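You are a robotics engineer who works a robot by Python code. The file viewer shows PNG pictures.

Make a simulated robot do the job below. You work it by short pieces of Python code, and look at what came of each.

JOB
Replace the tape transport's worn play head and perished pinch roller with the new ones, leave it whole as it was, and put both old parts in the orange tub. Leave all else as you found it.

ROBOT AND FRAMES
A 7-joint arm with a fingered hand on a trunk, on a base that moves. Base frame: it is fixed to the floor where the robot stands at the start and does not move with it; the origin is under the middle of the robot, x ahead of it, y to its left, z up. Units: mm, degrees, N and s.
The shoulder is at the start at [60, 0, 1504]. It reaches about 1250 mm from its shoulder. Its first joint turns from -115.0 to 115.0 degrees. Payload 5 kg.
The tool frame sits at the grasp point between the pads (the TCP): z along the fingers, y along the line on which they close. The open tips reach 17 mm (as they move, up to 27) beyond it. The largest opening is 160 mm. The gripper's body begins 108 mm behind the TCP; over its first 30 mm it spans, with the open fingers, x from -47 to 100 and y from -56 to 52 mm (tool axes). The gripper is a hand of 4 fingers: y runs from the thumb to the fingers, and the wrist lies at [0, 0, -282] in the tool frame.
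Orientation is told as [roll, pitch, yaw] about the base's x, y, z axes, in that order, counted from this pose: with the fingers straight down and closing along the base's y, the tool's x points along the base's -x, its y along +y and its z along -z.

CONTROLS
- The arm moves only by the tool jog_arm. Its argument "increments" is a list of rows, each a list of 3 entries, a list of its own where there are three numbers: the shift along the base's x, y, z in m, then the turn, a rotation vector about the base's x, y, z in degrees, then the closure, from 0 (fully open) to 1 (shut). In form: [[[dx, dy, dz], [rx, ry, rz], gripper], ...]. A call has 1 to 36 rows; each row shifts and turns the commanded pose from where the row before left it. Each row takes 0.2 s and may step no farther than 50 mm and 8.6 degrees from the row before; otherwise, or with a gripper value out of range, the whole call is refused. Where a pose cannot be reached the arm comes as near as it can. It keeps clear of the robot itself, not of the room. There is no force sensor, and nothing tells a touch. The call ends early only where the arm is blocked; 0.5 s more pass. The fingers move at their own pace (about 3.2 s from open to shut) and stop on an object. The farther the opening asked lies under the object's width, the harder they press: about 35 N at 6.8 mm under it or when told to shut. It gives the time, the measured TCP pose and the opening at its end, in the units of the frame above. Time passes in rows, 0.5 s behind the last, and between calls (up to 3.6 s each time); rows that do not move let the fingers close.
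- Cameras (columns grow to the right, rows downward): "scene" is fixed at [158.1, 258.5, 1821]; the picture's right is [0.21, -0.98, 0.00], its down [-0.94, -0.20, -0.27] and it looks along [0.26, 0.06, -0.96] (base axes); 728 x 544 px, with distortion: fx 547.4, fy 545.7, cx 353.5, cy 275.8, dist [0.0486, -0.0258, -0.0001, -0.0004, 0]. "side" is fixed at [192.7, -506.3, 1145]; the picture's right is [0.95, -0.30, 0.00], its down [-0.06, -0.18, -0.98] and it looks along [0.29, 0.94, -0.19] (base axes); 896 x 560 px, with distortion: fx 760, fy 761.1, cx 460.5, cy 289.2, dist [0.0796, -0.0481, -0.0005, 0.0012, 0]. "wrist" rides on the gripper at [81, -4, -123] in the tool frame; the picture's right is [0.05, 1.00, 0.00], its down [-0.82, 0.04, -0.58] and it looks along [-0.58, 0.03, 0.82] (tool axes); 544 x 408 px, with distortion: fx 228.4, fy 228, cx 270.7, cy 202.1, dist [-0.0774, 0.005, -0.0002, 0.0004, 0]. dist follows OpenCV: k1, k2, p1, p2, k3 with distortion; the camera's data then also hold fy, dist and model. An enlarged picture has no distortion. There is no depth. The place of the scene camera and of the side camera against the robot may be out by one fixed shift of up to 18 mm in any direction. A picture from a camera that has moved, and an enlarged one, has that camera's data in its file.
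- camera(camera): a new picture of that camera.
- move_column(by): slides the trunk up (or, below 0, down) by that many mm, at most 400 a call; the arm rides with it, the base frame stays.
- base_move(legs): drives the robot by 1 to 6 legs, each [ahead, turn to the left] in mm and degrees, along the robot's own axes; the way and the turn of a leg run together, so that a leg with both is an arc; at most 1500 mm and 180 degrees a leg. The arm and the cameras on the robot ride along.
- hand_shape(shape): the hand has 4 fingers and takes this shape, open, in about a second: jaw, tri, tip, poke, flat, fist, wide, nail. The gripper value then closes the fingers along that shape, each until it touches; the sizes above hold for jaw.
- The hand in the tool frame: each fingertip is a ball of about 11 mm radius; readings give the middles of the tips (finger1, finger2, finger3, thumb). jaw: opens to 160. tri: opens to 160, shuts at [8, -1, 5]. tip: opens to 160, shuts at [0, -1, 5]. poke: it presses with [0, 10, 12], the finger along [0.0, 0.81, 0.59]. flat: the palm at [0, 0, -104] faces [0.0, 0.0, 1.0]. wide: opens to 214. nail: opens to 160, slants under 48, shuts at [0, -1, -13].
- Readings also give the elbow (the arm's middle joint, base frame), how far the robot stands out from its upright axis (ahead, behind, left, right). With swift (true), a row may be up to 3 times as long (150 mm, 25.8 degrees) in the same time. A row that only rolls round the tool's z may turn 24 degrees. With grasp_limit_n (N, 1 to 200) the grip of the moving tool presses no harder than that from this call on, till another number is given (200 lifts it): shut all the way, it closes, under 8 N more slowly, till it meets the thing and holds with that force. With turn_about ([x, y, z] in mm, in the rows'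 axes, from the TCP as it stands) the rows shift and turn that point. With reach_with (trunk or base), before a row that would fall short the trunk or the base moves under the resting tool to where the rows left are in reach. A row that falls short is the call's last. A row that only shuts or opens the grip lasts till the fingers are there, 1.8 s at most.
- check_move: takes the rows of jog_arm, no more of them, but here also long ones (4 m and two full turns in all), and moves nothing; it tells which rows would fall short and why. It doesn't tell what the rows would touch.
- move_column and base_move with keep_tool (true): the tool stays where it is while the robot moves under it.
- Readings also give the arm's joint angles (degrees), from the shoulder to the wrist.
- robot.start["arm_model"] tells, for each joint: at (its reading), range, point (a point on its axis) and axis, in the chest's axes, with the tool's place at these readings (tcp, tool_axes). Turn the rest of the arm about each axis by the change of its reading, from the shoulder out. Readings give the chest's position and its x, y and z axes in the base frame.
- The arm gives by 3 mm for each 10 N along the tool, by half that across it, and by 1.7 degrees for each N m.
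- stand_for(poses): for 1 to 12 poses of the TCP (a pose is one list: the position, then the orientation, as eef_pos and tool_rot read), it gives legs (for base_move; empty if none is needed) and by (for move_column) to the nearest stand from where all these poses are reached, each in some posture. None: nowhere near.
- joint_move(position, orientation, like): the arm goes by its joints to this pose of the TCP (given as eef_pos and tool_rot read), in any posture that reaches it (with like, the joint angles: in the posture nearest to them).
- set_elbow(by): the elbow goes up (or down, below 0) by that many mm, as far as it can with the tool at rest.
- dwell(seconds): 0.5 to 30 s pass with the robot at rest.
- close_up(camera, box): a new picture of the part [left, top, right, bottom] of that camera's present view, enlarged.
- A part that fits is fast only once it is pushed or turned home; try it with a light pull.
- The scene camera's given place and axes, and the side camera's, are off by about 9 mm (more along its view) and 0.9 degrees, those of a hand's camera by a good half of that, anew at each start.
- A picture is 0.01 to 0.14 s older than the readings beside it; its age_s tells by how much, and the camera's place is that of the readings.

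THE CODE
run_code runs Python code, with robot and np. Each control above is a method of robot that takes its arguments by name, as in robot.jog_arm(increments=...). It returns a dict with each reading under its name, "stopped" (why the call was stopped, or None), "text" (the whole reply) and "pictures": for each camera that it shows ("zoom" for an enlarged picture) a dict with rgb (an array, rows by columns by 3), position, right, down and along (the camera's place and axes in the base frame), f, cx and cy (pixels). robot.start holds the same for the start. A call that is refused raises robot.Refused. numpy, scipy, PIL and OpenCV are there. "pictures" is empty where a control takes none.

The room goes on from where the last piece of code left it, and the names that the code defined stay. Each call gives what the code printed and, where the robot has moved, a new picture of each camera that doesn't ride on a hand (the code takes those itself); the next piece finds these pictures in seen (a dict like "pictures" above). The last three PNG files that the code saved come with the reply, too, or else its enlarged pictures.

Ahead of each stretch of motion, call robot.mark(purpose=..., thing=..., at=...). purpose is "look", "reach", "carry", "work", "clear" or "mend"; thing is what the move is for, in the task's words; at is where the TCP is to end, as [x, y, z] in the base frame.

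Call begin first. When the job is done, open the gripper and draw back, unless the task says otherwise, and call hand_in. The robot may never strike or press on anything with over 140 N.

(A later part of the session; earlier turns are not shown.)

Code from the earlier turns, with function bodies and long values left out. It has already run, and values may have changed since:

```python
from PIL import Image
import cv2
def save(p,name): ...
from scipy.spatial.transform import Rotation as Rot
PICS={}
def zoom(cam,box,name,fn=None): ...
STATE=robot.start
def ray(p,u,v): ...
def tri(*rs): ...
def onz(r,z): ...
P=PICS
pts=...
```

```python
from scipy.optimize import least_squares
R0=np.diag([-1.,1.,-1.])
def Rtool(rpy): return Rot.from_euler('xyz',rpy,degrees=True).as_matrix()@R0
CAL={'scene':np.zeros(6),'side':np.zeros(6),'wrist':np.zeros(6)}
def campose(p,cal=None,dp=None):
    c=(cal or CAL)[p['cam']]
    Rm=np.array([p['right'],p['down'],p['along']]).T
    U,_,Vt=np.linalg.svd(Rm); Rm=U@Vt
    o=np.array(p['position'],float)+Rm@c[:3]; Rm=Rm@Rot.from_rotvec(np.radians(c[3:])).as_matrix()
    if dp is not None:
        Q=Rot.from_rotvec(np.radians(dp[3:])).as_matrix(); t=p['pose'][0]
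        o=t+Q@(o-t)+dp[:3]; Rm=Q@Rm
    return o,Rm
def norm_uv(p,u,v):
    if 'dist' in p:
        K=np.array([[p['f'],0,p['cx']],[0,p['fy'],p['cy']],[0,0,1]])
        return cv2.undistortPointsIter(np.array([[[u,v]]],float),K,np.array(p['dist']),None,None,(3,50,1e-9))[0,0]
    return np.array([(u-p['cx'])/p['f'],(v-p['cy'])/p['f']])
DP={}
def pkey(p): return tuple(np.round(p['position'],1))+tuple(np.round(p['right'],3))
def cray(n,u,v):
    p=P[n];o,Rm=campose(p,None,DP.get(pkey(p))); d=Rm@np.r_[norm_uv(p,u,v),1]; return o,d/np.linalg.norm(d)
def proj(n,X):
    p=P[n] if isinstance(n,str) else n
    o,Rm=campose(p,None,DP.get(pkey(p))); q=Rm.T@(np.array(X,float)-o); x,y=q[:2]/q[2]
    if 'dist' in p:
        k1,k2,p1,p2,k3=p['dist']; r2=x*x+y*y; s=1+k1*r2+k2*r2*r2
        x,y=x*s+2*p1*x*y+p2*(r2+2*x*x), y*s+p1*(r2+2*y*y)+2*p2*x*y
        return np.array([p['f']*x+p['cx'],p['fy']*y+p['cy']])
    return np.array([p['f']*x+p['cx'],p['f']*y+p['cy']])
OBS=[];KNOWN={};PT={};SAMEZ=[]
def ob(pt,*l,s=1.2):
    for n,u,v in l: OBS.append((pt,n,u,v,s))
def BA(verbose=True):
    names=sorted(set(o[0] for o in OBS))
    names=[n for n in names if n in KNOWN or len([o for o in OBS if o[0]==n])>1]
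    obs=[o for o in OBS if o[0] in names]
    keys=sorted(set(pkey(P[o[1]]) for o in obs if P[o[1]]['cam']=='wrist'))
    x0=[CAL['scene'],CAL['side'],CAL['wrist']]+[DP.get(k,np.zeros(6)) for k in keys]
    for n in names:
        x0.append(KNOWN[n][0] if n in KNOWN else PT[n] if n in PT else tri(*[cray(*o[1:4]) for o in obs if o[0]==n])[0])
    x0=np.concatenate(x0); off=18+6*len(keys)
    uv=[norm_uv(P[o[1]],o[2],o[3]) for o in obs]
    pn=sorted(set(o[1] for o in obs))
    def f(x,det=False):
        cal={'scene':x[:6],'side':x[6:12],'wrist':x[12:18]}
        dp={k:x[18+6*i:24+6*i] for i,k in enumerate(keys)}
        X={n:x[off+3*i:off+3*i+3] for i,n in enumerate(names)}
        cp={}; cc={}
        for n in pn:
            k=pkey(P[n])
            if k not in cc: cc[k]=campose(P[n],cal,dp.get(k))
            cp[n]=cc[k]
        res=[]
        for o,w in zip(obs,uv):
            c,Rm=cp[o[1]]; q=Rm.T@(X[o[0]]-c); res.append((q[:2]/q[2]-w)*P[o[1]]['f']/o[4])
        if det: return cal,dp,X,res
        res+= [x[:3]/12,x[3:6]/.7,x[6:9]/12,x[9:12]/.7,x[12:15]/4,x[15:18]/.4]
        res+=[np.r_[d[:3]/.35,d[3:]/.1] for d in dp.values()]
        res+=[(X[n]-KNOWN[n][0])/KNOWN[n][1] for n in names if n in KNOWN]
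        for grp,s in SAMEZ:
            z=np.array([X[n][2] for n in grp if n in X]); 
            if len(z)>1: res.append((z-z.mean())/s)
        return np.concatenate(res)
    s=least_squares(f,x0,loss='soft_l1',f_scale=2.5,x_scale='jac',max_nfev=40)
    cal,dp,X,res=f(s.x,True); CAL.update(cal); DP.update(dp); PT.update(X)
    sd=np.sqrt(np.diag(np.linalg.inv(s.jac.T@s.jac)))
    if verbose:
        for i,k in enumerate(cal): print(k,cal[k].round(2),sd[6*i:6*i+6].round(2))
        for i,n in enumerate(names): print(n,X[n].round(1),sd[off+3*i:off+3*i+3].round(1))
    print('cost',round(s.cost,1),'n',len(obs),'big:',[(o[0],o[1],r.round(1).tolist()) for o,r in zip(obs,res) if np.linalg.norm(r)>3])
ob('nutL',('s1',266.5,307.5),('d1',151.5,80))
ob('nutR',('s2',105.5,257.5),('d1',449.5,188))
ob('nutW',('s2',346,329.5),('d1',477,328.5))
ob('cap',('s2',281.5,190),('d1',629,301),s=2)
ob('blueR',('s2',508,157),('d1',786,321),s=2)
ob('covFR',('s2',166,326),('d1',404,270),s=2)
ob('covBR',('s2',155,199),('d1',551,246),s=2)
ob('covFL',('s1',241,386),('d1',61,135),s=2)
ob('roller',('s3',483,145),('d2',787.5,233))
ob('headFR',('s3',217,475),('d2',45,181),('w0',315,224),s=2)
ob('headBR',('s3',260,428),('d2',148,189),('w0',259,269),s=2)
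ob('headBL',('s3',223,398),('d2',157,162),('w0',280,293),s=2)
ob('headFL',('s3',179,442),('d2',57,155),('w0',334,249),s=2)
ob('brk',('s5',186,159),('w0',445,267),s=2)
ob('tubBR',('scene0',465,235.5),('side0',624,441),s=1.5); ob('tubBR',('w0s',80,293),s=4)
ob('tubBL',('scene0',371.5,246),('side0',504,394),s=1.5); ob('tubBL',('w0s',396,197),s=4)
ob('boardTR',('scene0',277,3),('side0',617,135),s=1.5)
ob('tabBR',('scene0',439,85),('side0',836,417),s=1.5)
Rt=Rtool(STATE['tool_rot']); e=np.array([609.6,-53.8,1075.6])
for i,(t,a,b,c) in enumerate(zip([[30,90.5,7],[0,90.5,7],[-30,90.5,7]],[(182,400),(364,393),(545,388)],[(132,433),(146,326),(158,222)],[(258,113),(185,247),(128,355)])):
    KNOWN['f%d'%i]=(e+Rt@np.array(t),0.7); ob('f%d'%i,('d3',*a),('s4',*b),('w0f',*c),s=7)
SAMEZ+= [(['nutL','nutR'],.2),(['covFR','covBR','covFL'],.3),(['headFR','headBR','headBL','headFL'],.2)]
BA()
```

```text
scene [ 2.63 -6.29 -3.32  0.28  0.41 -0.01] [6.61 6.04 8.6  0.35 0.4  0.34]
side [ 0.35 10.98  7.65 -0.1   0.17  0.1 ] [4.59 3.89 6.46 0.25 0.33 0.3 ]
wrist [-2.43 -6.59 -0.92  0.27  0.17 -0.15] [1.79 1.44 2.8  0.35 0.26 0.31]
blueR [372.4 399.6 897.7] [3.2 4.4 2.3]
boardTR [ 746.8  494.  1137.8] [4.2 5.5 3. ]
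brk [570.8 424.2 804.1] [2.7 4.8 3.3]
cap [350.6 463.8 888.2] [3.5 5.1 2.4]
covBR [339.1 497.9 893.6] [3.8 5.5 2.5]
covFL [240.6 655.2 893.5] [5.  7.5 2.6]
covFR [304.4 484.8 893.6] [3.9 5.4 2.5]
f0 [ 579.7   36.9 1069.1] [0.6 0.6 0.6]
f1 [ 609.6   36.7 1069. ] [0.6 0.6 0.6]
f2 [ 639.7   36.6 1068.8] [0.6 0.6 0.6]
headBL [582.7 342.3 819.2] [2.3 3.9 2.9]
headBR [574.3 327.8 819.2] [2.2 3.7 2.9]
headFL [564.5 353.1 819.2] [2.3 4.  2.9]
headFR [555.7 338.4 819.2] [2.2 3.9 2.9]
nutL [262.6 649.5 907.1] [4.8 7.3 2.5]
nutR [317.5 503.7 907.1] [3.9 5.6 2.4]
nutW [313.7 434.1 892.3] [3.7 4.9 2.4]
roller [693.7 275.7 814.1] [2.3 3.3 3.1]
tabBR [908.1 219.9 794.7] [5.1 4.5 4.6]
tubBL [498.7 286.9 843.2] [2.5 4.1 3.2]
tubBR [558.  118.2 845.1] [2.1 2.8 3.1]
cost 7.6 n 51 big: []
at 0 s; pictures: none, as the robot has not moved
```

```python
CMD={'p':np.array([609.8,-53.7,1075.6]),'yaw':0.0,'g':0.0}
LOG=[]
def upd(r,show=True):
    global STATE
    STATE=r; LOG.append((dict(CMD),{k:v for k,v in r.items() if k not in('pictures','text')}))
    if show:
        print('t',r['t'],'pos',r['eef_pos'],'rot',r['tool_rot'],'gap',r['finger_gap'],'stop',r['stopped'],'| cmd',CMD['p'].round(1),round(CMD['yaw'],1),round(CMD['g'],3))
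        print('   tips',r['fingertips'],'J',r['joint angles'],'elb',r['elbow'])
    return r
def G(gap): return float(np.clip(1-gap/160,0,1))
def plan(wps,vmax=40,wmax=8.3,ease=True,g=None,rnd=0):
    # wps: list of (pos,yaw); one eased pass through them, corners rounded by rnd (mm)
    pts=[np.r_[CMD['p'],CMD['yaw']]]+[np.r_[np.array(p,float),y] for p,y in wps]
    D=[pts[0]]
    for i in range(1,len(pts)):
        a=pts[i]
        if rnd and i<len(pts)-1:
            l0=np.linalg.norm((a-pts[i-1])[:3]);l1=np.linalg.norm((pts[i+1]-a)[:3])
            A=a+(pts[i-1]-a)*min(.45,rnd/max(l0,1e-6));B=a+(pts[i+1]-a)*min(.45,rnd/max(l1,1e-6))
            for t in np.linspace(0,1,9): D.append((1-t)**2*A+2*t*(1-t)*a+t*t*B)
        else: D.append(a)
    D=np.array(D); d=np.diff(D,axis=0)
    c=np.r_[0,np.cumsum(np.maximum(np.maximum(np.linalg.norm(d[:,:3],axis=1)/vmax,abs(d[:,3])/wmax),1e-9))]
    L=c[-1]; n=max(1,int(np.ceil(L)))
    while True:
        w=np.ones(n)
        if ease and n>2:
            k=np.arange(n); w=np.minimum(1,np.minimum((k+1)/2.5,(n-k)/3.0))
        if w.sum()>=L-1e-6: break
        n+=1
    s=np.r_[0,np.cumsum(w)]/w.sum()*L
    Q=np.array([np.interp(s,c,D[:,j]) for j in range(4)]).T
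    gg=CMD['g'] if g is None else g
    return [[(q[:3]/1000).tolist(),[0,0,float(q[3])],gg] for q in np.diff(Q,axis=0)]
def run(rows,show=True,**kw):
    for i in range(0,len(rows),36):
        ch=rows[i:i+36]; r=robot.jog_arm(increments=ch,**kw)
        for row in ch:
            if 'turn_about' not in kw: CMD['p']=CMD['p']+np.array(row[0])*1000
            CMD['yaw']+=row[1][2]; CMD['g']=row[2]
        upd(r,show)
        if r['stopped']: print(r['text']); raise RuntimeError('stopped')
    return r
def go(*wps,show=True,kw={},**k): return run(plan(list(wps),**k),show,**kw)
def wfull(name,fn=None):
    p=dict(robot.camera(camera='wrist')['pictures']['wrist']); p['cam']='wrist'; p['pose']=(np.array(STATE['eef_pos']),np.array(STATE['tool_rot'])); P[name]=p
    if fn: Image.fromarray(p['rgb']).resize((1088,816),Image.LANCZOS).save(fn)
    return p
rows=plan([((410,290,1010),-10),((317,504,950),-140)])
print(robot.check_move(increments=rows)['text'])
robot.mark(purpose='reach',thing='right brass nut of the head cover',at=[317,504,911])
upd(robot.hand_shape(shape='tip'))
go(((400,300,1010),-10),g=G(42))
wfull('w1','a.png')
print(STATE['text'])
```

```text
every row is in reach
fingertips at the last pose, as now bent (base frame): [[398.0, 454.0, 943.0], [375.0, 435.0, 943.0], [352.0, 416.0, 943.0], [258.0, 575.0, 946.0]]
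t 0.9 pos [609.8, -54.3, 1075.9] rot [0.2, 0.0, 0.0] gap 160.3 stop None | cmd [ 609.8  -53.7 1075.6] 0.0 0.0
   tips [[29.9, 118.0, -8.5], [0.2, 90.2, 6.9], [-29.9, 118.2, -9.1], [0.3, -93.0, 4.1]] J [13.4, 49.8, 9.2, 117.7, -28.6, 14.6, -69.6] elb [460.5, -85.5, 1791.5]
t 4.0 pos [400.6, 299.8, 1009.2] rot [-0.1, 0.2, -10.1] gap 43.2 stop None | cmd [ 400.  300. 1010.] -10.0 0.738
   tips [[30.3, 124.7, -14.9], [0.3, 30.6, 6.1], [-30.0, 124.8, -15.1], [0.4, -34.0, 4.6]] J [-41.6, 55.4, -0.2, 127.6, -3.7, -2.8, -34.7] elb [385.7, 290.6, 1750.8]
t: 4.0
eef_pos: [400.6, 299.8, 1009.2]
tool_rot: [-0.1, 0.2, -10.1]
finger_gap: 43.2
shape: tip
fingertips: [[30.3, 124.7, -14.9], [0.3, 30.6, 6.1], [-30.0, 124.8, -15.1], [0.4, -34.0, 4.6]]
joint angles: [-41.6, 55.4, -0.2, 127.6, -3.7, -2.8, -34.7]
elbow: [385.7, 290.6, 1750.8]
joints allow a turn about the tool's z of: [310.0, -230.0]
trunk travel left (down, up): [-859.0, 131.0]
robot x, y, heading: [1.9, 1.4, 0.0]
stands out: [488.0, 310.0, 445.0, 350.0]
chest position: [-0.2, -0.2, 1503.5]
chest axes: [[1.0, 0.0, -0.0002], [0.0, 1.0, -0.0002], [0.0002, 0.0002, 1.0]]
at 4 s; pictures: scene, side, a.png
```

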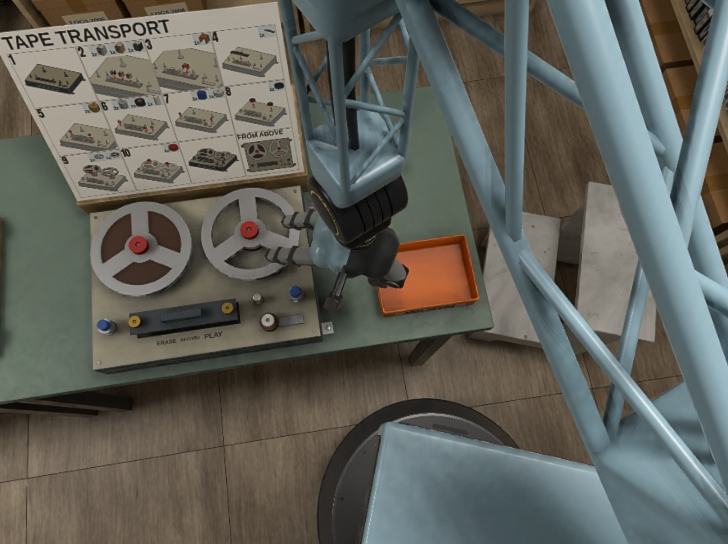

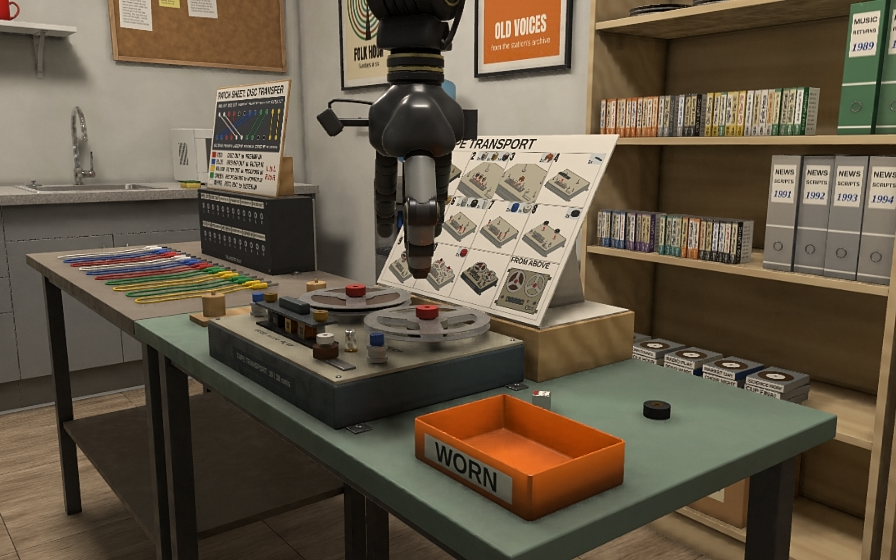

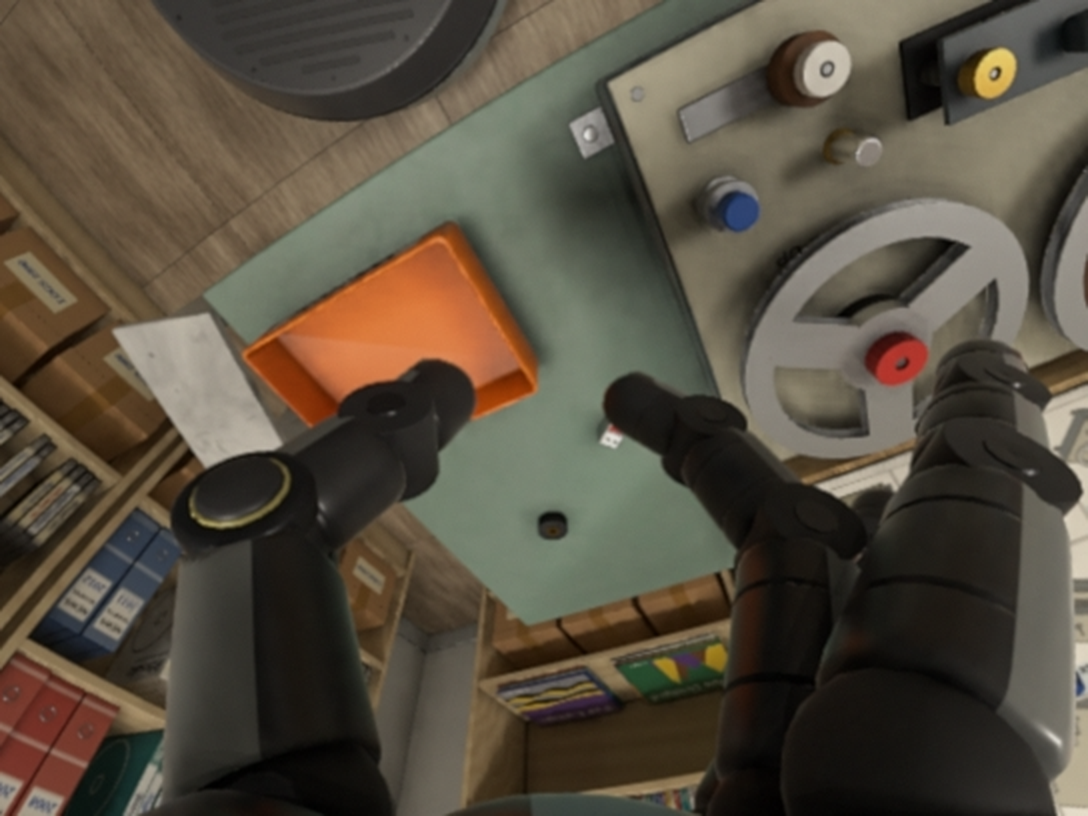

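```python
from scipy.ndimage import map_coordinates, gaussian_filter
from scipy.optimize import minimize
SZ={'wrist':(544,408),'scene':(728,544),'side':(896,560)}
def full(cam,name):
    p=dict(robot.camera(camera=cam)['pictures'][cam]); p['cam']=cam; p['pose']=(np.array(STATE['eef_pos']),np.array(STATE['tool_rot'])); P[name]=p; return p
def zat(fullname,X,name,fn=None,k=6.0):
    p=P[fullname]; W,H=SZ[p['cam']]; u,v=proj(fullname,X); w,h=W/k,H/k
    l=min(max(u-w/2,0),W-w); t=min(max(v-h/2,0),H-h)
    return zoom(p['cam'],[l,t,l+w,t+h],name,fn)
def projN(n,Xs):
    p=P[n]; o,Rm=campose(p,None,DP.get(pkey(p))); q=(np.array(Xs)-o)@Rm
    return np.c_[p['f']*q[:,0]/q[:,2]+p['cx'],p['f']*q[:,1]/q[:,2]+p['cy']]
TH=np.linspace(0,2*np.pi,72,endpoint=False); CIR=np.c_[np.cos(TH),np.sin(TH),0*TH]
def fitc(n,X,rs,pol=1,search=40,ch=None,c0=None):
    # horizontal circle near X; pol=+1: darker inside. returns centre pixel, radius, outline
    im=P[n]['rgb'].astype(float); im=im.mean(2) if ch is None else im@np.array(ch); im=gaussian_filter(im,0.8)
    X=np.array(X,float); c=projN(n,[X])[0]; c0=c if c0 is None else np.array(c0,float)
    def shape(r):
        e=projN(n,X+r*CIR)-c; t=np.roll(e,-1,0)-np.roll(e,1,0); nn=np.c_[t[:,1],-t[:,0]]; nn/=np.linalg.norm(nn,axis=1)[:,None]
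        if (nn*e).sum()<0: nn=-nn
        return e,nn
    def sc(C,e,nn):
        A=C[:,None,:]+e+1.3*nn;B=C[:,None,:]+e-1.3*nn
        d=pol*(map_coordinates(im,[A[...,1],A[...,0]],order=1,mode='nearest')-map_coordinates(im,[B[...,1],B[...,0]],order=1,mode='nearest'))
        return np.tanh(d/40).mean(1)+d.mean(1)/200
    g=np.arange(-search,search+1,1.0 if search<50 else 1.5); C=c0+np.array(np.meshgrid(g,g)).reshape(2,-1).T
    best=(-9,)
    for r in rs:
        s=sc(C,*shape(r)); i=s.argmax()
        if s[i]>best[0]: best=(s[i],C[i],r)
    s=minimize(lambda x:-sc(x[None,:2],*shape(x[2]/8))[0],np.r_[best[1],best[2]*8],method='Nelder-Mead',options={'initial_simplex':np.r_[best[1],best[2]*8]+np.r_[np.zeros((1,3)),np.eye(3)]})
    return s.x[:2],s.x[2]/8,s.x[:2]+shape(s.x[2]/8)[0],-s.fun
def tile(n,c,outl=None,half=70,k=2,label=''):
    im=P[n]['rgb']; x0,y0=int(round(c[0]))-half,int(round(c[1]))-half
    t=np.array(Image.fromarray(im).crop((x0,y0,x0+2*half,y0+2*half)).resize((2*half*k,2*half*k),Image.BICUBIC))
    if outl is not None:
        for q in outl[::2]: cv2.circle(t,(int((q[0]-x0+.5)*k),int((q[1]-y0+.5)*k)),1,(0,255,0),-1)
    cv2.putText(t,label,(3,14),0,.45,(255,255,0),1); return t
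def mont(ts,fn,cols=4):
    while len(ts)%cols and len(ts)>cols: ts.append(ts[0]*0)
    Image.fromarray(np.vstack([np.hstack(ts[i:i+cols]) for i in range(0,len(ts),cols)])).save(fn)
HOLE={'nutR':[2.4,2.7,3.0],'nutL':[2.4,2.7,3.0],'nutW':[2.8,3.1,3.4],'roller':[2.6,2.9,3.2],'redR':[3.2,3.6,4.0],'redL':[3.2,3.6,4.0]}
PT['redR']=np.array([465.,506,901]);PT['redL']=np.array([395.,686,901])
def holes(fullname,names,add=True,search=40,fn='b.png'):
    ts=[];out={}
    for k in names:
        n=fullname+k; zat(fullname,PT[k],n); c,r,o,s=fitc(n,PT[k],HOLE[k],search=search)
        print(k,c.round(1),'pred',proj(n,PT[k]).round(1),'r',round(r,2),'score',round(s,2)); ts.append(tile(n,c,o,label=n)); out[k]=(n,*c)
        if add: ob(k,(n,*c),s=0.8)
    mont(ts,fn); return out
h=holes('w1',['nutR','nutW','roller','redR'],add=False,search=70)
zoom('wrist',[270,20,390,110],'w1a','a.png')
```

```text
nutR [239.4 231.9] pred [241.9 227.1] r 2.79 score 1.46
nutW [254.8 224.2] pred [254.2 221.1] r 3.3 score 1.5
roller [268.7 199.9] pred [271.7 201.9] r 3.07 score 0.89
redR [257.3 216.2] pred [256.8 209.3] r 4.28 score 0.85
at 4 s; pictures: b.png, a.png
```

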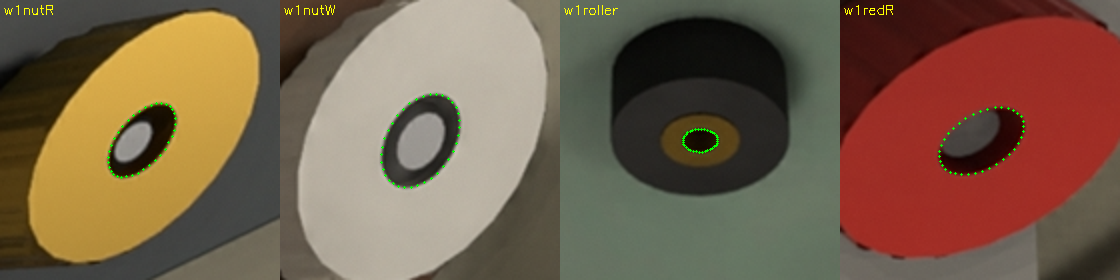

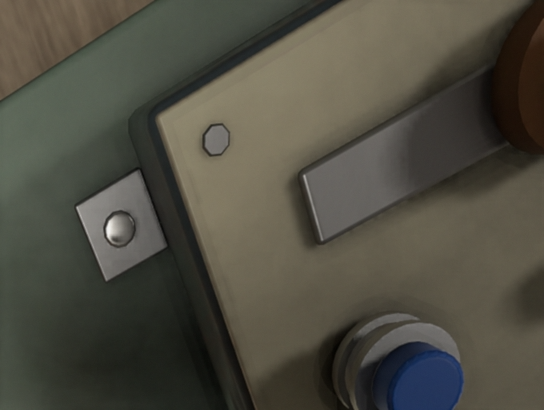

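```python
for k,v in h.items(): ob(k,v,s=0.8)
full('scene','sc1'); full('side','sd1')
h2=holes('sc1',['redR','redL'],fn='a.png')
h3=holes('sd1',['redR','redL'],fn='b.png',add=False)
ob('screwFR',('w1a',216,139.5),('s2',620,392),s=1)
ob('brkF',('w1a',119,229),('s2',705.5,376),s=1.5)
BA(False)
go(((322,485,975),-80),g=G(42))
wfull('w2','c.png')
```

```text
redR [361.6 267. ] pred [362.7 271.3] r 4.36 score 1.03
redL [351.6 262.2] pred [362.3 271.6] r 4.38 score 1.01
redR [449.7 274.4] pred [447.4 281.4] r 4.2 score 1.29
redL [450.7 272.5] pred [446.6 281.4] r 4.1 score 1.28
cost 7.9 n 60 big: []
t 6.8 pos [320.6, 486.4, 975.6] rot [0.0, 0.1, -80.0] gap 43.2 stop None | cmd [322. 485. 975.] -80.0 0.738
   tips [[29.7, 123.0, -12.9], [0.3, 30.6, 6.1], [-30.3, 123.0, -13.3], [0.4, -34.0, 4.6]] J [-66.9, 61.0, -5.9, 112.7, 40.4, 8.1, 13.9] elb [245.5, 419.1, 1711.1]
at 7 s; pictures: scene, side, a.png, b.png, c.png
```

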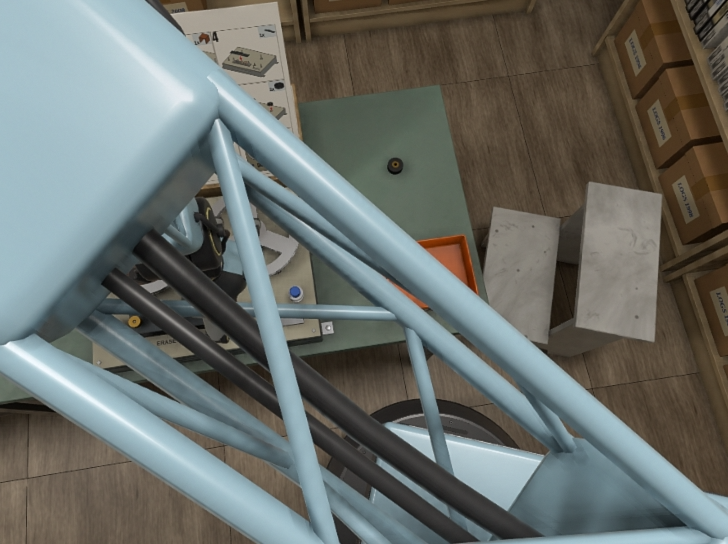

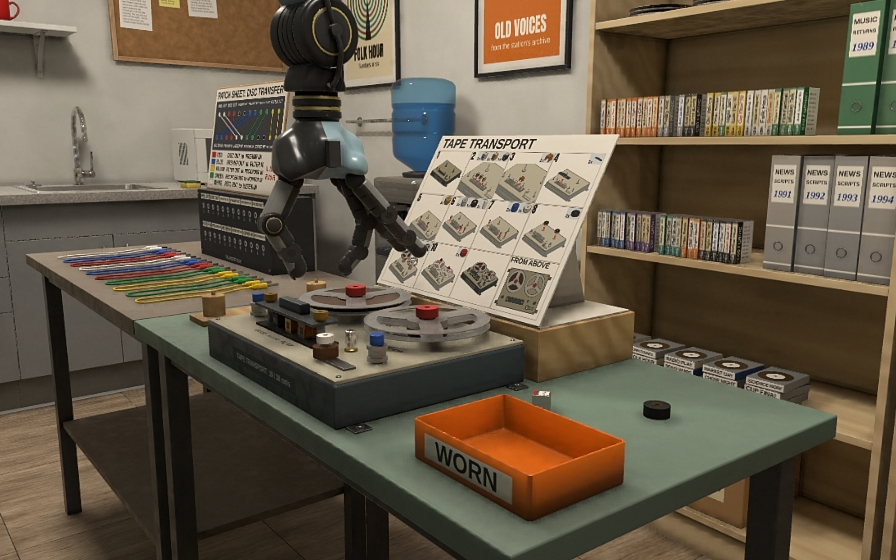

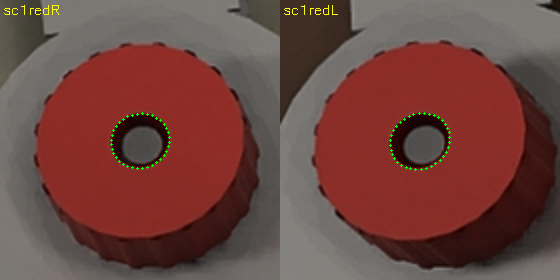

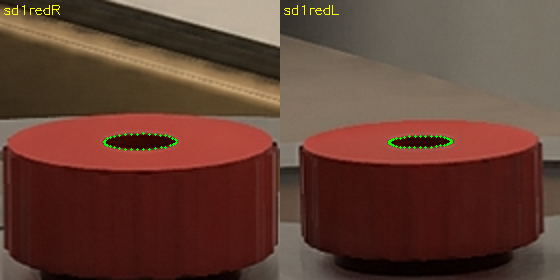

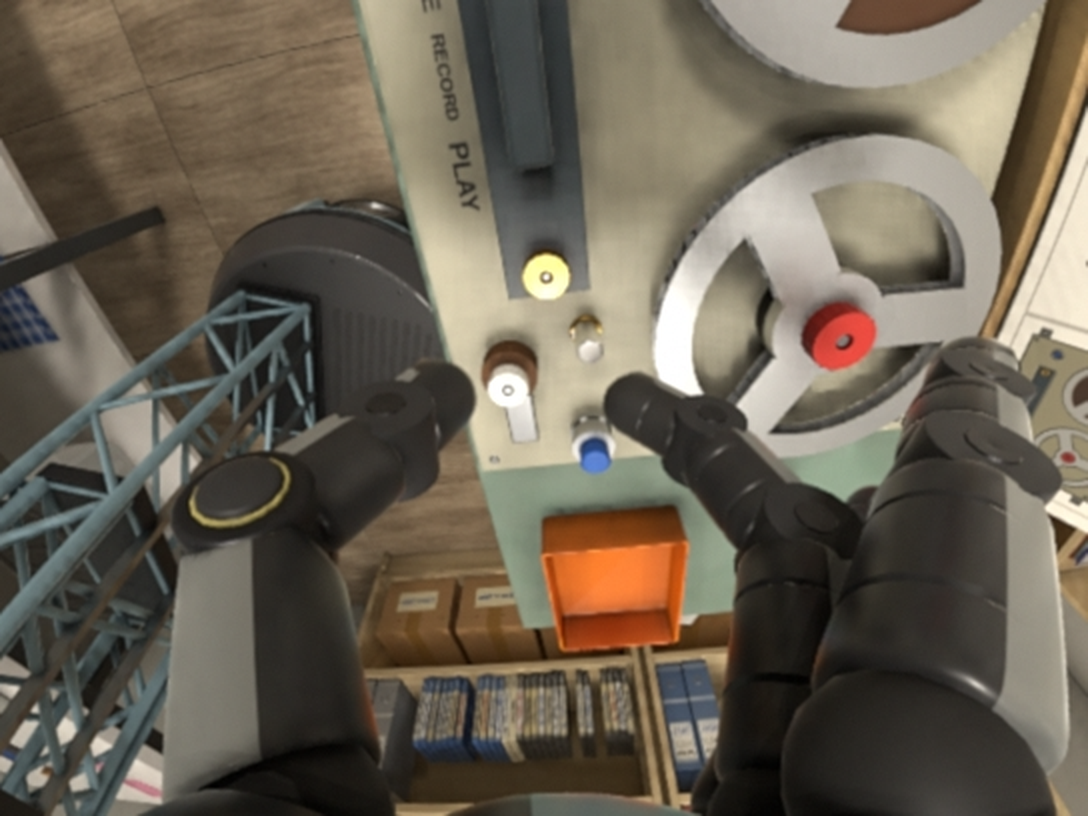

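```python
for k,v in h3.items(): ob(k,v,s=0.8)
HOLE['redR']=HOLE['redL']=[4.0,4.3]
h=holes('w2',['nutR','nutW','redR'],fn='b.png')
zat('w2',PT['screwFR'],'w2s'); zat('w2',PT['nutR'],'w2n','a.png')
c,r,o,s=fitc('w2s',PT['screwFR'],[3,3.5,4],search=20); print(c,r,s); mont([tile('w2s',c,o)],'c.png')
BA()
```

```text
nutR [276.6 172.7] pred [271.7 207.2] r 2.92 score 1.61
nutW [274.4 183.4] pred [273.3 204.6] r 3.4 score 1.52
redR [284.1 187.4] pred [260.3 209.5] r 4.46 score 0.78
[275.15592266 183.45664714] 3.6580550422541513 0.8318576809950076
scene [ 2.57 -2.34 -3.41  0.67  0.27  0.31] [4.01 3.98 2.18 0.24 0.23 0.12]
side [-3.530e+00  1.282e+01  8.740e+00 -1.000e-02  5.200e-01 -6.000e-02] [2.35 2.53 2.02 0.17 0.14 0.17]
wrist [-0.17 -7.39  1.37 -0.12  0.27  0.01] [0.92 1.09 0.98 0.2  0.18 0.13]
blueR [375.4 403.1 896.1] [0.7 0.9 1.1]
boardTR [ 750.3  495.2 1138.6] [2.6 2.6 2.5]
brk [575.1 427.3 803.1] [0.9 1.1 1.7]
brkF [340.5 340.3 801.7] [1.2 0.9 7. ]
cap [353.9 467.6 886.5] [0.8 0.9 1.2]
covBR [342.5 502.1 891.7] [0.8 0.9 1.2]
covFL [244.5 660.4 891.6] [1.  1.3 1.3]
covFR [307.6 489.  891.7] [0.8 1.  1.2]
f0 [ 579.8   37.2 1069.1] [0.6 0.6 0.6]
f1 [ 609.6   37.  1069. ] [0.6 0.6 0.6]
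f2 [ 639.7   36.8 1068.9] [0.6 0.6 0.6]
headBL [586.5 345.2 818.1] [0.8 0.9 1.1]
headBR [578.  330.6 818. ] [0.8 0.9 1.1]
headFL [568.3 356.  818.1] [0.8 0.9 1.1]
headFR [559.4 341.3 818. ] [0.8 0.8 1.1]
nutL [266.6 654.6 905.2] [0.9 1.1 1.3]
nutR [320.8 507.8 905.2] [0.7 0.7 1.2]
nutW [316.7 437.8 890.5] [0.7 0.7 1.1]
redL [401.5 694.1 901.2] [0.9 1.  1.5]
redR [469.6 509.8 901.4] [0.6 0.6 1.2]
roller [697.6 277.8 813.3] [0.8 0.9 1.2]
screwFR [320.3 359.4 859.9] [0.8 0.7 2.8]
tabBR [912.9 220.9 794.6] [3.5 3.3 3. ]
tubBL [502.1 289.8 841.7] [1.5 2.5 2.1]
tubBR [560.7 120.7 843.7] [1.7 2.2 2. ]
cost 16.2 n 66 big: []
at 7 s; pictures: b.png, a.png, c.png
```

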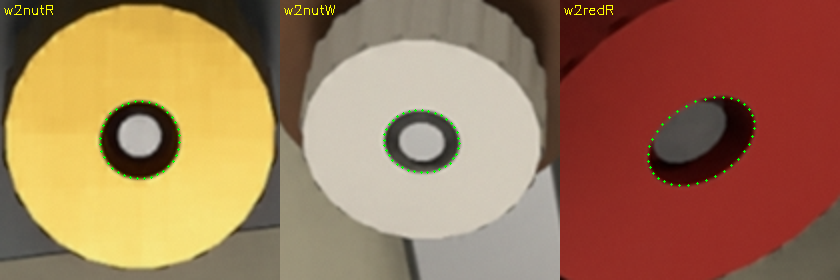

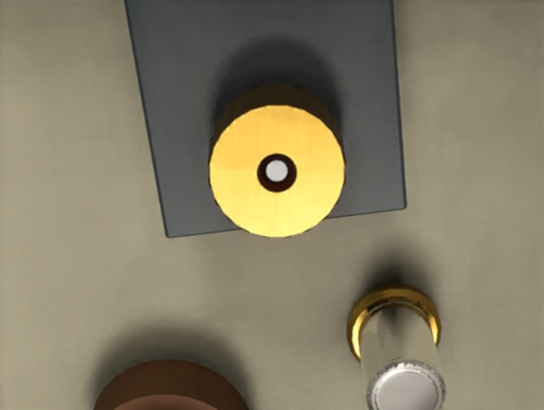

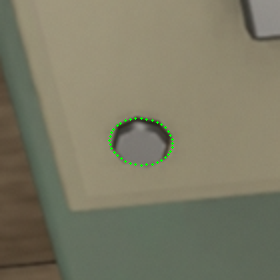

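```python
ob('covFR',('w2n',166,237.5),s=1.5); ob('covBR',('w2n',406.5,208),s=1.5)
rows=plan([((320.8,507.8,935),-190)])+[[[0,0,0],[0,0,20],CMD['g']]]*18
print(robot.check_move(increments=rows)['text'])
```

```text
every row is in reach
fingertips at the last pose, as now bent (base frame): [[329.0, 382.0, 949.0], [315.0, 478.0, 929.0], [270.0, 393.0, 949.0], [327.0, 542.0, 931.0]]
at 7 s; pictures: scene, side
```

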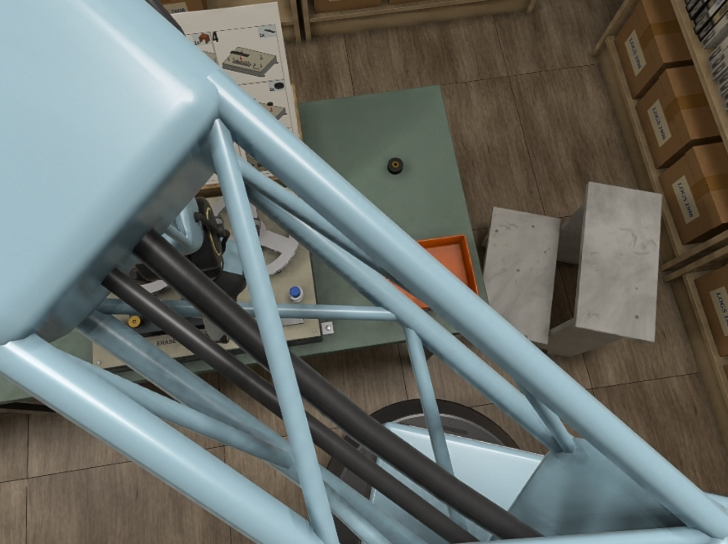

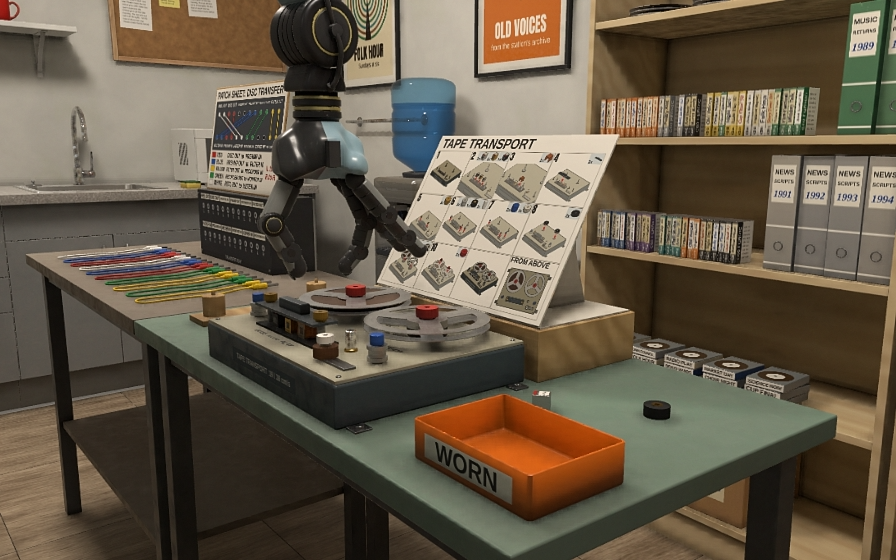

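```python
go(((320.8,507.8,932),-170),g=G(34))
wfull('w3','a.png')
h=holes('w3',['nutR','nutW'],fn='b.png')
BA()
full('side','sd3'); zat('sd3',PT['nutR']+[0,0,10],'sd3n','c.png')
```

```text
t 9.9 pos [320.9, 509.9, 933.0] rot [0.1, 0.1, -170.0] gap 33.7 stop None | cmd [320.8 507.8 932. ] -170.0 0.787
   tips [[29.5, 126.2, -14.6], [-0.2, 26.8, 6.4], [-30.4, 124.3, -15.7], [0.3, -29.2, 3.7]] J [-80.8, 69.2, -20.8, 107.0, 75.9, 19.9, 78.1] elb [152.0, 471.5, 1644.0]
nutR [284.1 217.4] pred [272.4 205.2] r 2.82 score 0.74
nutW [273.5 211.4] pred [266.6 205. ] r 2.86 score 0.66
scene [ 5.1  -0.48 -4.77  0.76  0.14  0.2 ] [3.69 3.77 1.71 0.22 0.21 0.1 ]
side [-2.36 15.14  7.66  0.16  0.41 -0.16] [2.02 2.22 1.69 0.15 0.12 0.16]
wrist [-1.96 -7.65  0.76 -0.2   0.48  0.01] [0.55 1.02 0.79 0.19 0.14 0.1 ]
blueR [374.6 402.8 896.5] [0.5 0.7 1.1]
boardTR [ 749.1  495.3 1140.1] [2.5 2.6 2.4]
brk [574.4 427.6 804. ] [0.8 1.  1.6]
brkF [340.1 340.  801.1] [1.  0.8 7. ]
cap [353.  467.3 886.9] [0.5 0.7 1.2]
covBR [341.9 501.9 892.2] [0.4 0.4 1.2]
covFL [243.1 660.1 892.1] [0.7 1.  1.2]
covFR [306.5 488.6 892.1] [0.4 0.4 1.2]
f0 [ 579.8   37.  1069. ] [0.6 0.6 0.6]
f1 [ 609.7   36.8 1069. ] [0.6 0.6 0.6]
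f2 [ 639.8   36.7 1068.9] [0.6 0.6 0.6]
headBL [586.1 345.4 818.7] [0.7 0.8 1. ]
headBR [577.6 330.8 818.6] [0.7 0.8 1. ]
headFL [567.9 356.2 818.7] [0.7 0.8 1. ]
headFR [559.  341.4 818.7] [0.6 0.8 1. ]
nutL [265.2 654.3 905.8] [0.6 0.8 1.2]
nutR [319.6 507.4 905.8] [0.4 0.4 1.1]
nutW [315.8 437.3 890.8] [0.4 0.3 1. ]
redL [400.  694.1 902.3] [0.6 0.8 1.3]
redR [468.7 509.7 902.2] [0.4 0.4 1.1]
roller [697.4 278.2 814. ] [0.7 0.8 1.1]
screwFR [319.7 358.9 859.5] [0.5 0.6 2.8]
tabBR [912.8 221.8 795.7] [3.5 3.2 2.9]
tubBL [501.6 289.7 842.1] [1.4 2.5 2.1]
tubBR [560.6 120.5 843.8] [1.6 2.1 2. ]
cost 20.0 n 70 big: []
at 10 s; pictures: scene, side, a.png, b.png, c.png
```

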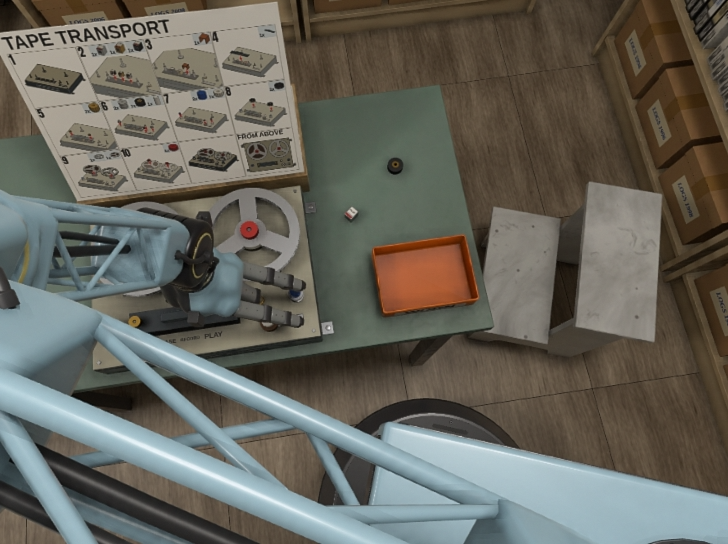

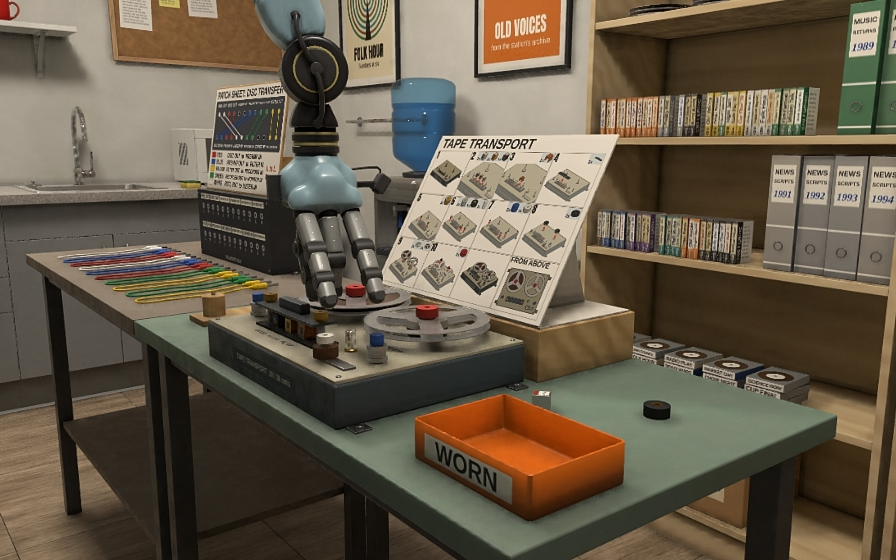

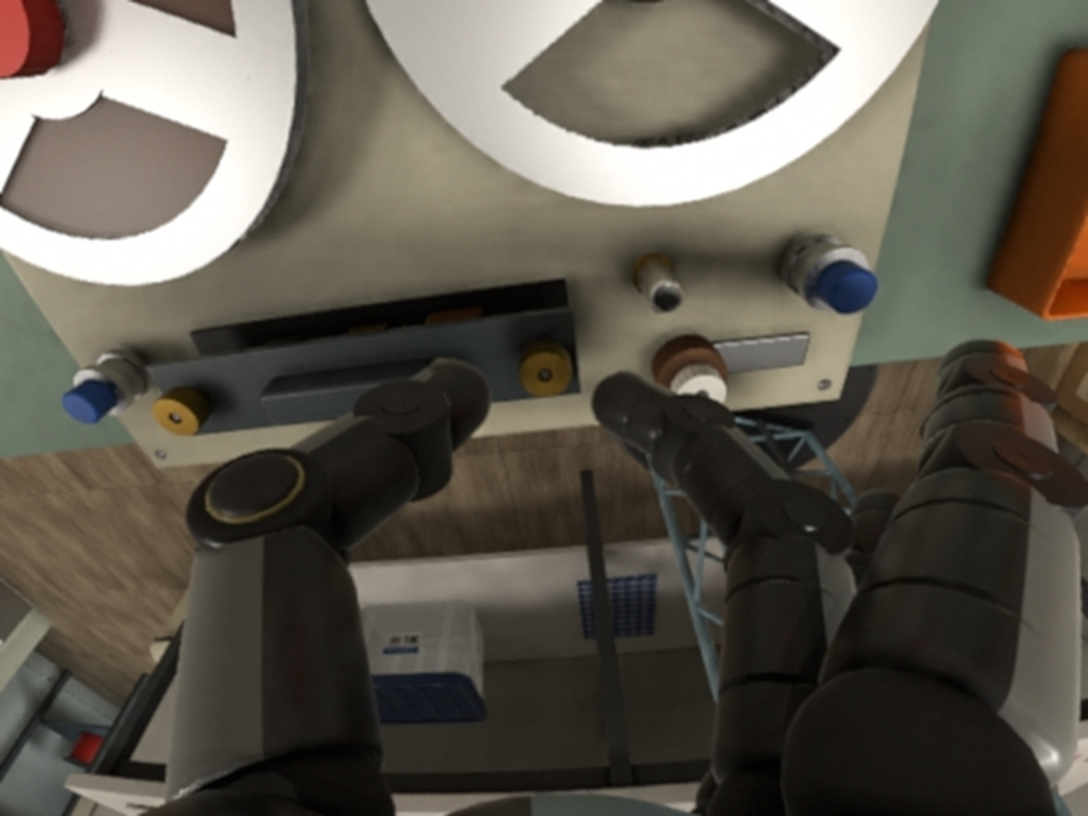

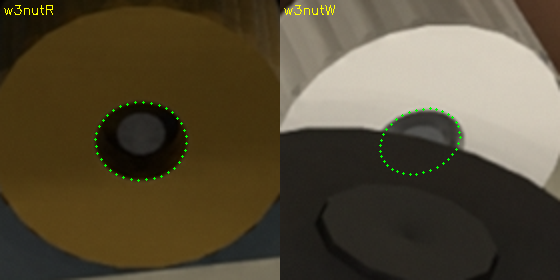

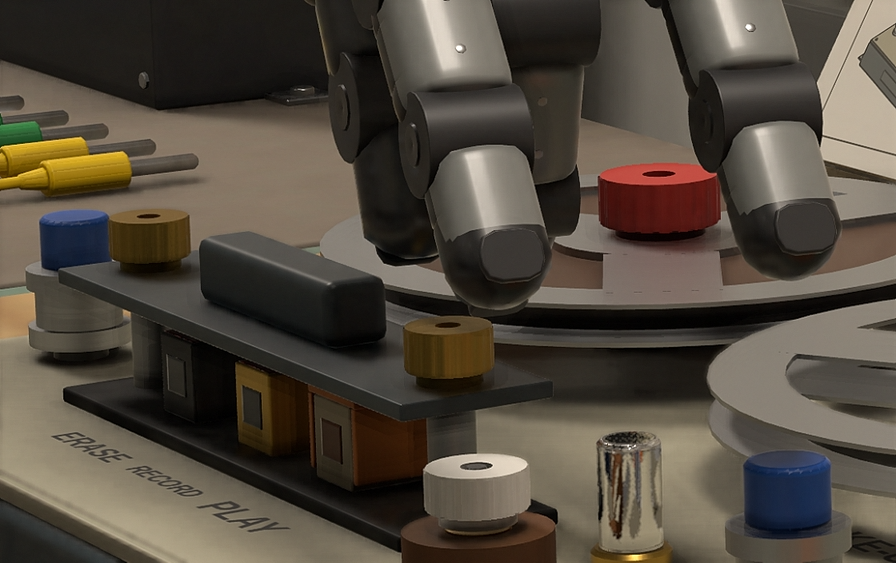

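```python
OBS[:]=[o for o in OBS if o[1]!='w3nutW']
h=holes('w3',['nutL'],fn='b.png')
zat('w3',PT['screwFR'],'w3s'); c,r,o,s=fitc('w3s',PT['screwFR'],[3,3.5,4],search=20); print(c,r,s); ob('screwFR',('w3s',*c),s=2); ob('screwFR',('w2s',275.2,183.5),s=2)
BA()
print({k[:3]:v.round(2) for k,v in DP.items()})
def intool(X):
    return Rtool(STATE['tool_rot']).T@(np.array(X)-np.array(STATE['eef_pos']))
for n in ['w0','w1','w2','w3']:
    p=P[n]; Rt=Rtool(p['pose'][1]); print(n,(Rt.T@(p['position']-p['pose'][0])).round(2),(Rt.T@p['right']).round(4),(Rt.T@p['along']).round(4))
print(intool(PT['nutR']))
zoom('wrist',[205,160,345,240],'w3t','a.png')
im=P['w3t']['rgb'].copy(); Rt=Rtool(STATE['tool_rot'])
for t in STATE['fingertips'][1::2]:
    X=np.array(STATE['eef_pos'])+Rt@t; c=proj('w3t',X); d=np.linalg.norm(X-P['w3t']['position'])
    cv2.circle(im,(int(c[0]),int(c[1])),int(11*P['w3t']['f']/d),(0,255,0),1)
Image.fromarray(im).resize((1088,820)).save('a.png')
```

```text
nutL [295.7 200.1] pred [286.7 202.6] r 2.84 score 1.07
[262.30664675 211.48156314] 3.5988485230165597 1.0857543891816854
scene [ 2.44 -1.83 -5.14  0.65  0.3   0.22] [3.29 3.66 1.71 0.22 0.19 0.1 ]
side [-3.210e+00  1.325e+01  6.620e+00  1.000e-02  4.600e-01 -8.000e-02] [1.96 2.26 1.59 0.15 0.12 0.15]
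wrist [-1.51 -7.52  0.56 -0.11  0.31 -0.06] [0.55 0.98 0.79 0.18 0.13 0.1 ]
blueR [374.3 402.7 896. ] [0.5 0.7 1. ]
boardTR [ 749.6  495.5 1139. ] [2.5 2.6 2.4]
brk [574.2 427.  803. ] [0.8 1.  1.5]
brkF [339.4 339.5 801.7] [1.  0.8 6.9]
cap [352.7 467.2 886.4] [0.5 0.7 1.1]
covBR [341.6 501.9 891.6] [0.4 0.4 1.1]
covFL [242.9 660.  891.5] [0.7 0.9 1.1]
covFR [306.1 488.6 891.6] [0.4 0.4 1.1]
f0 [ 579.7   37.  1069. ] [0.6 0.6 0.6]
f1 [ 609.7   36.8 1069. ] [0.6 0.6 0.6]
f2 [ 639.8   36.6 1068.9] [0.6 0.6 0.6]
headBL [585.8 344.8 817.9] [0.7 0.8 1. ]
headBR [577.3 330.2 817.8] [0.7 0.8 1. ]
headFL [567.6 355.6 817.9] [0.7 0.8 1. ]
headFR [558.7 340.9 817.9] [0.6 0.8 1. ]
nutL [265.  654.1 905.1] [0.6 0.7 1.1]
nutR [319.4 507.4 905.2] [0.4 0.4 1. ]
nutW [315.4 437.3 890.4] [0.4 0.4 1. ]
redL [400.  693.9 901.2] [0.6 0.8 1.2]
redR [468.6 509.6 901.4] [0.4 0.4 1. ]
roller [697.2 277.5 813.1] [0.7 0.8 1.1]
screwFR [319.2 358.7 859.6] [0.4 0.4 1. ]
tabBR [912.8 220.7 794.5] [3.5 3.2 2.9]
tubBL [501.3 289.2 841.5] [1.4 2.5 2.1]
tubBR [560.2 119.9 843.5] [1.6 2.1 2. ]
cost 20.0 n 72 big: []
{(np.float64(528.6), np.float64(-57.1), np.float64(1198.4)): array([ 0.03, -0.14, -0.11, -0.05, -0.03, -0.03]), (np.float64(320.4), np.float64(310.8), np.float64(1129.9)): array([-0.37,  0.43,  0.52,  0.21,  0.01,  0.04]), (np.float64(304.1), np.float64(567.6), np.float64(1099.4)): array([ 0.06, -0.61, -0.53, -0.05,  0.08,  0.01]), (np.float64(400.8), np.float64(527.0), np.float64(1055.4)): array([ 0.14,  0.21,  0.09,  0.  , -0.  ,  0.  ])}
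w0 [  81.2    -2.37 -122.51] [0.0529 0.9986 0.0029] [-0.5759  0.0281  0.8171]
w1 [  81.31   -3.45 -120.41] [5.140e-02 9.987e-01 4.000e-04] [-0.5772  0.0295  0.816 ]
w2 [  83.05   -2.15 -123.66] [ 5.170e-02  9.986e-01 -1.000e-04] [-0.5753  0.0298  0.8174]
w3 [  81.87   -2.75 -122.26] [ 5.010e-02  9.988e-01 -4.000e-04] [-0.5762  0.0292  0.8167]
[-1.96885234  2.1051574  27.82049484]
at 10 s; pictures: b.png, a.png
```

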